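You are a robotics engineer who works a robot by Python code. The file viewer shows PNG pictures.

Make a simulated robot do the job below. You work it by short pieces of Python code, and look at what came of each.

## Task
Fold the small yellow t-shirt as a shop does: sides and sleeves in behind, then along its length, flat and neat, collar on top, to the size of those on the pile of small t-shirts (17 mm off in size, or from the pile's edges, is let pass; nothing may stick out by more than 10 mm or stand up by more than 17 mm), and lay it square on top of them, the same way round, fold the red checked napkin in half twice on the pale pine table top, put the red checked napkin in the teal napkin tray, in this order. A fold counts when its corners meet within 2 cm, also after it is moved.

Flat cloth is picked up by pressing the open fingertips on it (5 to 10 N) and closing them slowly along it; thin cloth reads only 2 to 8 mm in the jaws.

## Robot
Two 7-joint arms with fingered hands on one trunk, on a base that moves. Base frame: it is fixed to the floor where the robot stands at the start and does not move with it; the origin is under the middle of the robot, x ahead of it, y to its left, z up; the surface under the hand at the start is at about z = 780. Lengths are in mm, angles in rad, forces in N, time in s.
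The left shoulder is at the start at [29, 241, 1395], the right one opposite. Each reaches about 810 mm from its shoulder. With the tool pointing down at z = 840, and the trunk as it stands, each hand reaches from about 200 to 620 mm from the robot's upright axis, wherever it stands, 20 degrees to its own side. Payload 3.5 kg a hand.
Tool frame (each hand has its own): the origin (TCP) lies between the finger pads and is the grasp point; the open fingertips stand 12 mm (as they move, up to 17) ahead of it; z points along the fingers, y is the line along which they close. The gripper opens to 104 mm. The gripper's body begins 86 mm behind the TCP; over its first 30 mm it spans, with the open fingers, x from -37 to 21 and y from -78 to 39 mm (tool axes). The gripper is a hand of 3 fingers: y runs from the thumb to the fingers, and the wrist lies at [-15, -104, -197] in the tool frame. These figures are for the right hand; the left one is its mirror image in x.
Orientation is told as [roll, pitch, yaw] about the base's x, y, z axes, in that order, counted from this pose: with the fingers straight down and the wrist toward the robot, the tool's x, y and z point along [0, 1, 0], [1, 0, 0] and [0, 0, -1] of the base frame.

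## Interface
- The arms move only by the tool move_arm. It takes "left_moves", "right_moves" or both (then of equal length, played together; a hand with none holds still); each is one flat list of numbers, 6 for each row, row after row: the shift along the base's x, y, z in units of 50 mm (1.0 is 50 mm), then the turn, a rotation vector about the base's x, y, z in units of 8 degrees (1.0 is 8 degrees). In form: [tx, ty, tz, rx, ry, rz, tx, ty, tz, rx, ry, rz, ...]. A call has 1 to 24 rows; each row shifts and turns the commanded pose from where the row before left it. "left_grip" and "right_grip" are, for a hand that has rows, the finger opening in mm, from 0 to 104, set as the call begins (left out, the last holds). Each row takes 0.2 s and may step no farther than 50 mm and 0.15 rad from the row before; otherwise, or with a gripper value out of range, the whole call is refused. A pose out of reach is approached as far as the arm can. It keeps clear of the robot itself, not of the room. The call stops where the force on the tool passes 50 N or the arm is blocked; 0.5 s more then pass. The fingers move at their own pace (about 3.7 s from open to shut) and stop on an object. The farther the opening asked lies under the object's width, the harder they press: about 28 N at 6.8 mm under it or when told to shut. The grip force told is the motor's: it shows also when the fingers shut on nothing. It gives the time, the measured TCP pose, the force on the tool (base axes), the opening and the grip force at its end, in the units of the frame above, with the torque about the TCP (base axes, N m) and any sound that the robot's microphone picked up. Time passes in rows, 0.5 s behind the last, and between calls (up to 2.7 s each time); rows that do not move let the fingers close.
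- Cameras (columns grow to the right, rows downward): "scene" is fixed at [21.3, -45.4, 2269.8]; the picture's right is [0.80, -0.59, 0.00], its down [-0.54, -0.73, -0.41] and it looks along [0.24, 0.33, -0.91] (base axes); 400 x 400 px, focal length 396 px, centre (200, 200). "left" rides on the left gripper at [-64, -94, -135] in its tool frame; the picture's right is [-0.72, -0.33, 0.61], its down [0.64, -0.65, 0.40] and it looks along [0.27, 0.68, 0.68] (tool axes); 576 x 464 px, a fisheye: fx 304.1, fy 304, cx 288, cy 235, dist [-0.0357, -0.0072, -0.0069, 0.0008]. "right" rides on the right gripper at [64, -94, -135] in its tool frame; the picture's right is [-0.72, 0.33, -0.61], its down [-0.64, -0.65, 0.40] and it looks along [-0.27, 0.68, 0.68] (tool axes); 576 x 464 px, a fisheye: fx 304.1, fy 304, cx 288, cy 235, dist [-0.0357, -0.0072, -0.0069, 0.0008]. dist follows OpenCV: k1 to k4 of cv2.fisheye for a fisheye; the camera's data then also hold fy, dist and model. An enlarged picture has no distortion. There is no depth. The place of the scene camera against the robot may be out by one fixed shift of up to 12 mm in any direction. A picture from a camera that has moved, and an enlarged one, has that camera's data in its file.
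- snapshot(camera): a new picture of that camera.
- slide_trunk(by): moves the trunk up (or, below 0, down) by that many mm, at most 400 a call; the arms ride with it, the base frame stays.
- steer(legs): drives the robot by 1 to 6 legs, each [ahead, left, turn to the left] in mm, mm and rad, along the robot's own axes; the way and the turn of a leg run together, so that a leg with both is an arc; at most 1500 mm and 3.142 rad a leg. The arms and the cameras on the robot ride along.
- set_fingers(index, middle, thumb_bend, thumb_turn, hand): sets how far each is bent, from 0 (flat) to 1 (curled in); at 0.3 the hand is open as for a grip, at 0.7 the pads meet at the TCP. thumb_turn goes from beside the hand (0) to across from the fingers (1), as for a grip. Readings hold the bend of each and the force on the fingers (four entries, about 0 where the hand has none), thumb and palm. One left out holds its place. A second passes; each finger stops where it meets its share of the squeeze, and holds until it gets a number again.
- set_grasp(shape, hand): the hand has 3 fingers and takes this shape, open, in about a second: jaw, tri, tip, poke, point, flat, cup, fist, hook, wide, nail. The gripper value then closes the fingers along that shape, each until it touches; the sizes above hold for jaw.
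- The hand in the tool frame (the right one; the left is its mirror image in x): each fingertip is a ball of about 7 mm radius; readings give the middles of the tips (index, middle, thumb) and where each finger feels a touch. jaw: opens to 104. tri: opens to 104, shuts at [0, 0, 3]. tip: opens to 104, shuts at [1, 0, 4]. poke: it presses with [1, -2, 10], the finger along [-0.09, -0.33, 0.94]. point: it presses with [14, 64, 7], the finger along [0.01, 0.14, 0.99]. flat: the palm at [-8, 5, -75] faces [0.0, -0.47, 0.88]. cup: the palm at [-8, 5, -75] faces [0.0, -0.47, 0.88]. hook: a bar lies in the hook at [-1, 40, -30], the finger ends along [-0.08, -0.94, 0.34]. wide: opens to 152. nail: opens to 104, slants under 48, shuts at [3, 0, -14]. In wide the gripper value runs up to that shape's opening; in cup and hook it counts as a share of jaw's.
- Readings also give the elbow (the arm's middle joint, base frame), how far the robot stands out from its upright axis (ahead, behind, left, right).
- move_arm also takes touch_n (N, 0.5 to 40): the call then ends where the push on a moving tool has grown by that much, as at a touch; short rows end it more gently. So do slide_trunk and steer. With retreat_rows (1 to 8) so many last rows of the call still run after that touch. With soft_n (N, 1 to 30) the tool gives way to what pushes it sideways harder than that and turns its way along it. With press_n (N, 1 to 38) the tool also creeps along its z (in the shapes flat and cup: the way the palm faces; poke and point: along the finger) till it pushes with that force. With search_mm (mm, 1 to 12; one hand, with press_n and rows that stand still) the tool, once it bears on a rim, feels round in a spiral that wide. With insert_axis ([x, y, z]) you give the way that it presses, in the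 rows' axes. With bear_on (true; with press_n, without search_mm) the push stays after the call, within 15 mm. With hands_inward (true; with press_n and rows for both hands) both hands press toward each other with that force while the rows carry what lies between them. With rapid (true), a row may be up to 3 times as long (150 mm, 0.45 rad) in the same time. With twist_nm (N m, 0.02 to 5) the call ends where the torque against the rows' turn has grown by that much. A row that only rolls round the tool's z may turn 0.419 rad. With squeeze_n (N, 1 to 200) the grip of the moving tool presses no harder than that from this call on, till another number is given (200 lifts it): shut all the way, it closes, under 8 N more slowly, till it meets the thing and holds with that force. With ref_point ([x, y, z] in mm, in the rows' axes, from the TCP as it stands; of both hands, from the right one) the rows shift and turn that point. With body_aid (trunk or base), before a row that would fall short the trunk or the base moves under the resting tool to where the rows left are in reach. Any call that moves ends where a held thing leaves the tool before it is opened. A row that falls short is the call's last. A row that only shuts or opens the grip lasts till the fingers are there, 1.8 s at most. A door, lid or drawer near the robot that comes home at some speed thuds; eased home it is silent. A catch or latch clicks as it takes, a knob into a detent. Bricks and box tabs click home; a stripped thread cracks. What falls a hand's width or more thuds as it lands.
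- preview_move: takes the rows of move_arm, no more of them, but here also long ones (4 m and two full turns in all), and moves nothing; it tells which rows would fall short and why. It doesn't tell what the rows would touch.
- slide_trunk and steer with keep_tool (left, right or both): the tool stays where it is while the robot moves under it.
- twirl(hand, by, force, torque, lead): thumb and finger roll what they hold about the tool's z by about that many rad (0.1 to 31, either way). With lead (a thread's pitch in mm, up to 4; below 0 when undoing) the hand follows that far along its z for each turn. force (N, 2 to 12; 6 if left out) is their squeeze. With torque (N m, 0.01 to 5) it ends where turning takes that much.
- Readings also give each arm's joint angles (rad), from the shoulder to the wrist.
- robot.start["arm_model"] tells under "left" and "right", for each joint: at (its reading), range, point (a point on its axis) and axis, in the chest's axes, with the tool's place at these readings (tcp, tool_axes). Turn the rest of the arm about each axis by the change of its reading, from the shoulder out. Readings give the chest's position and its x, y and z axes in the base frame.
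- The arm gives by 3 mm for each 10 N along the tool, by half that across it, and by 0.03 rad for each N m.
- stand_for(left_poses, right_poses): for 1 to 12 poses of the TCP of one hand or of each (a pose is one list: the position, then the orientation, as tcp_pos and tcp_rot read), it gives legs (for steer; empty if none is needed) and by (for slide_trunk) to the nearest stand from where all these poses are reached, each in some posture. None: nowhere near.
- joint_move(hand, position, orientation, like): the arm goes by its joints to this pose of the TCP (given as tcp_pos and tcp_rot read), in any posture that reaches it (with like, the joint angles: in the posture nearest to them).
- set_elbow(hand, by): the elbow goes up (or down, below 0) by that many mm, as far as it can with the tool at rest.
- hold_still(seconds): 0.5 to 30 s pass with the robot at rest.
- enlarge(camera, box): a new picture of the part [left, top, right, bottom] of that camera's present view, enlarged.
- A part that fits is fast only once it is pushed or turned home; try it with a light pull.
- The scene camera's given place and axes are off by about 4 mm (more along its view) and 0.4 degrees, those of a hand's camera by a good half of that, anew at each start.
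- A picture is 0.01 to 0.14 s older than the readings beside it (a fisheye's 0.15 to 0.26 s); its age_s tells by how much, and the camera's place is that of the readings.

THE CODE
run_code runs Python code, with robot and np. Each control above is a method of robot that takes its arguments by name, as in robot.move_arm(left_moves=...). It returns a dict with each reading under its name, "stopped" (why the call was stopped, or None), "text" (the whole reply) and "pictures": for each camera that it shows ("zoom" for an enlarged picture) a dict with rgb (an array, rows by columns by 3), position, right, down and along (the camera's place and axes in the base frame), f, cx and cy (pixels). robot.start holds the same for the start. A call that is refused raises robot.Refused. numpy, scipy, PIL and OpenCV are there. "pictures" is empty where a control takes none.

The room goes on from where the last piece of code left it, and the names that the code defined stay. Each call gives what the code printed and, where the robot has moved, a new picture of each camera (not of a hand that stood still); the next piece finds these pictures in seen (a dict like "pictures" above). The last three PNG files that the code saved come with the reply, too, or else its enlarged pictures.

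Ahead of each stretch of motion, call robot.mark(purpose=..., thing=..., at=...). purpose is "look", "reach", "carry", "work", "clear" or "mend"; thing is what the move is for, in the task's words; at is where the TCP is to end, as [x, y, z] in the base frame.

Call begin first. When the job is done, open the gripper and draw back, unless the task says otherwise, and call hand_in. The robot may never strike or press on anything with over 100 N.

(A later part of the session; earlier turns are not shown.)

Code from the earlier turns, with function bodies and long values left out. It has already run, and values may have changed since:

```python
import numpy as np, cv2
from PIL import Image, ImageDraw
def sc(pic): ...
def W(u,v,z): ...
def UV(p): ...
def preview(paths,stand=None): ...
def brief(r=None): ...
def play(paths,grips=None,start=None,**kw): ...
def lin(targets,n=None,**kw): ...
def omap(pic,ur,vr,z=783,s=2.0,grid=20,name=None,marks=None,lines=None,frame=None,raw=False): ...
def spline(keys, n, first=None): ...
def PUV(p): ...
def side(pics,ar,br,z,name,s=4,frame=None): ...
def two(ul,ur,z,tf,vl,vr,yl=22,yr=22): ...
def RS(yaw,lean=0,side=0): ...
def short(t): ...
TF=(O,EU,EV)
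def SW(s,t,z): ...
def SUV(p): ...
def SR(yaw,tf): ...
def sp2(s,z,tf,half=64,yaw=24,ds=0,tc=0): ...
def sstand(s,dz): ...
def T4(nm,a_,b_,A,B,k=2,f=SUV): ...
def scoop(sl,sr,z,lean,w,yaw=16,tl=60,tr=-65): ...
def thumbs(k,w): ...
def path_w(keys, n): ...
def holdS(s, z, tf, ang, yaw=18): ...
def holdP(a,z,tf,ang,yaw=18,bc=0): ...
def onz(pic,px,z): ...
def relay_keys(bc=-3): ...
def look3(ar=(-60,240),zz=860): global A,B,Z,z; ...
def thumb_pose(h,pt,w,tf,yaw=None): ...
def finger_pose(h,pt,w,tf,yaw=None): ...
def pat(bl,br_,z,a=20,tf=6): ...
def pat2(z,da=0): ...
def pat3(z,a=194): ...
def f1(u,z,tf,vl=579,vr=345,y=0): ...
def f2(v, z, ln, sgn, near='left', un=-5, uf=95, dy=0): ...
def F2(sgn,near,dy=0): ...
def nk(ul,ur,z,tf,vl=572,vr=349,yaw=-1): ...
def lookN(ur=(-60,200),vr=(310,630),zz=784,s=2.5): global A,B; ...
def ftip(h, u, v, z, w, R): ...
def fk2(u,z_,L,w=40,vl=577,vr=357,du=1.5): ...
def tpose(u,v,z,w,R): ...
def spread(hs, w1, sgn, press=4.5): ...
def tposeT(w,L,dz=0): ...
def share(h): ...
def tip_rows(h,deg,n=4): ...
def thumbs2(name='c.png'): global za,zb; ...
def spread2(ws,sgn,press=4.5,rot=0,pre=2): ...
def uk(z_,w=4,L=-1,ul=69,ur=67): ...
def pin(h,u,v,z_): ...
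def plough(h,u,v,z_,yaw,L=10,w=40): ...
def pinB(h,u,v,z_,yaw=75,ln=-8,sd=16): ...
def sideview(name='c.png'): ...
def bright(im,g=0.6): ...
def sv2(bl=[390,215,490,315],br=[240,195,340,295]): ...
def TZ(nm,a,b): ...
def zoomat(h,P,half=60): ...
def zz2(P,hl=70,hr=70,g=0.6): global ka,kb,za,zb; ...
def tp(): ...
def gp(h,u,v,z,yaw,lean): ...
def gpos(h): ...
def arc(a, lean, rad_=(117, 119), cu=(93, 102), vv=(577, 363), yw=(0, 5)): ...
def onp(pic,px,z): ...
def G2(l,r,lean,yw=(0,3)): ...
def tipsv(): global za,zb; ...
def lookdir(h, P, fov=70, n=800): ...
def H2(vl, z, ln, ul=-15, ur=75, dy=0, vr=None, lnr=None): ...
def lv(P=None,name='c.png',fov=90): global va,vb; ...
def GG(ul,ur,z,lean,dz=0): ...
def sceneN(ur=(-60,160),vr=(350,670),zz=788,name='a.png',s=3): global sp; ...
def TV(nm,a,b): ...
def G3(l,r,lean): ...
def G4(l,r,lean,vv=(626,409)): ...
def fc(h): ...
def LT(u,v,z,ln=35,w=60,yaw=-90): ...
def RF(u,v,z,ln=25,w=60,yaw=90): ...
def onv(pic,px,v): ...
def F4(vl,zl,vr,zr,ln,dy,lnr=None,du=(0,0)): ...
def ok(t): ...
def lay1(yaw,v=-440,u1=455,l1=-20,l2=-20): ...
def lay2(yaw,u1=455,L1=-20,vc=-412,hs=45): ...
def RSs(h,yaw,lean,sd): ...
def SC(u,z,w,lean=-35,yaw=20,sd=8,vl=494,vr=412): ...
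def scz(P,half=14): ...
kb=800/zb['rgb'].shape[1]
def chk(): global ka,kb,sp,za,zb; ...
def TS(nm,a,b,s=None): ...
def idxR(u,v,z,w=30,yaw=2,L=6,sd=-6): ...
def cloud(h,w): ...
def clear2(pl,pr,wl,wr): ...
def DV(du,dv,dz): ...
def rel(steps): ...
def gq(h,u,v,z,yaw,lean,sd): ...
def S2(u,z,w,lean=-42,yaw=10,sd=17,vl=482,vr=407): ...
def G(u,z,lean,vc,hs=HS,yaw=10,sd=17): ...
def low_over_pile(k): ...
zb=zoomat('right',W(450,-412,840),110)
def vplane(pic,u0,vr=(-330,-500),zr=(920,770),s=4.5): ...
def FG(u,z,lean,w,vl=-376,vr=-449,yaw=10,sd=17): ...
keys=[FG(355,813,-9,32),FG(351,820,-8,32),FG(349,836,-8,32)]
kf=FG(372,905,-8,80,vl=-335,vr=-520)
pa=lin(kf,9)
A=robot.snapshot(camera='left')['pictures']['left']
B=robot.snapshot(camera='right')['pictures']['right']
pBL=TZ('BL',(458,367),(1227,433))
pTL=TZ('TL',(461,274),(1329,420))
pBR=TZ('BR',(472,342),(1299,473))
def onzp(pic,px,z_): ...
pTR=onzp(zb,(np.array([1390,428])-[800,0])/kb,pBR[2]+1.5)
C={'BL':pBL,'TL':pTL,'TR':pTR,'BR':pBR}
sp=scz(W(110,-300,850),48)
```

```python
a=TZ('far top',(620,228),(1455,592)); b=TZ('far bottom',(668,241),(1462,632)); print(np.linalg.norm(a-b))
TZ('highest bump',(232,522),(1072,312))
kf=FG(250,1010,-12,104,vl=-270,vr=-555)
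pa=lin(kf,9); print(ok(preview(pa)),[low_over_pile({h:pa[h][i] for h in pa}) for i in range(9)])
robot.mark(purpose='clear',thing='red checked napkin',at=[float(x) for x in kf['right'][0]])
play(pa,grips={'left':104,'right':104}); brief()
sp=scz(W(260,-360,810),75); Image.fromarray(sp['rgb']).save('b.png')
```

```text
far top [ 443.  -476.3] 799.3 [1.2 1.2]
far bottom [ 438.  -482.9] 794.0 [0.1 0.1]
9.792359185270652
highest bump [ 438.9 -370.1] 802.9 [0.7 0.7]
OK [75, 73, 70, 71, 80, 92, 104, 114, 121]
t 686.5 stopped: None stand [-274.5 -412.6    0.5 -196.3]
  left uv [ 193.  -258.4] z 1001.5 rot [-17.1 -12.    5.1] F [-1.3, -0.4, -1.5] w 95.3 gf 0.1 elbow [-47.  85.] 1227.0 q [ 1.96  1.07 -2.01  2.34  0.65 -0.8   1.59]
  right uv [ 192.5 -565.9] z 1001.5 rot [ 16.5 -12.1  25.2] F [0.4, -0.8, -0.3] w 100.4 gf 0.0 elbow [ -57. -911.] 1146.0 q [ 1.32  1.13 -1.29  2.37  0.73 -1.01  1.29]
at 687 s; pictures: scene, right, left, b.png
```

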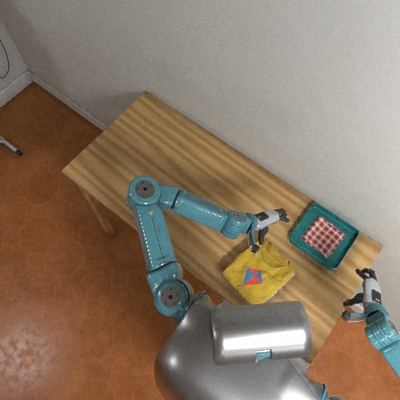

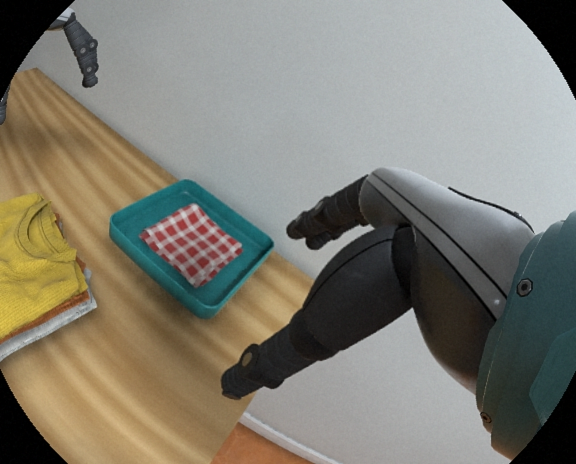

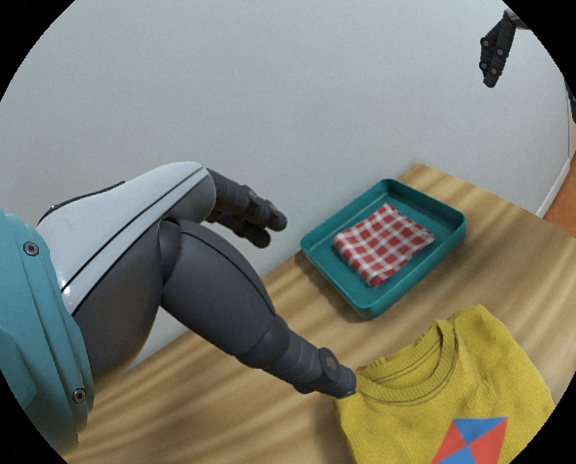

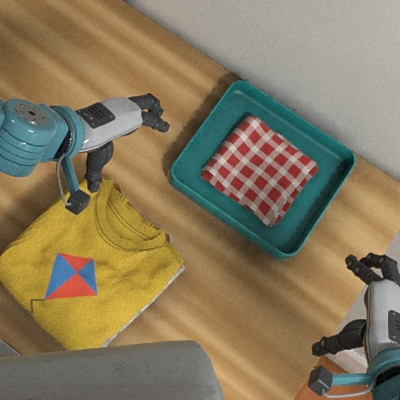

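Request:
hand_in()

```text
Handed in.
```

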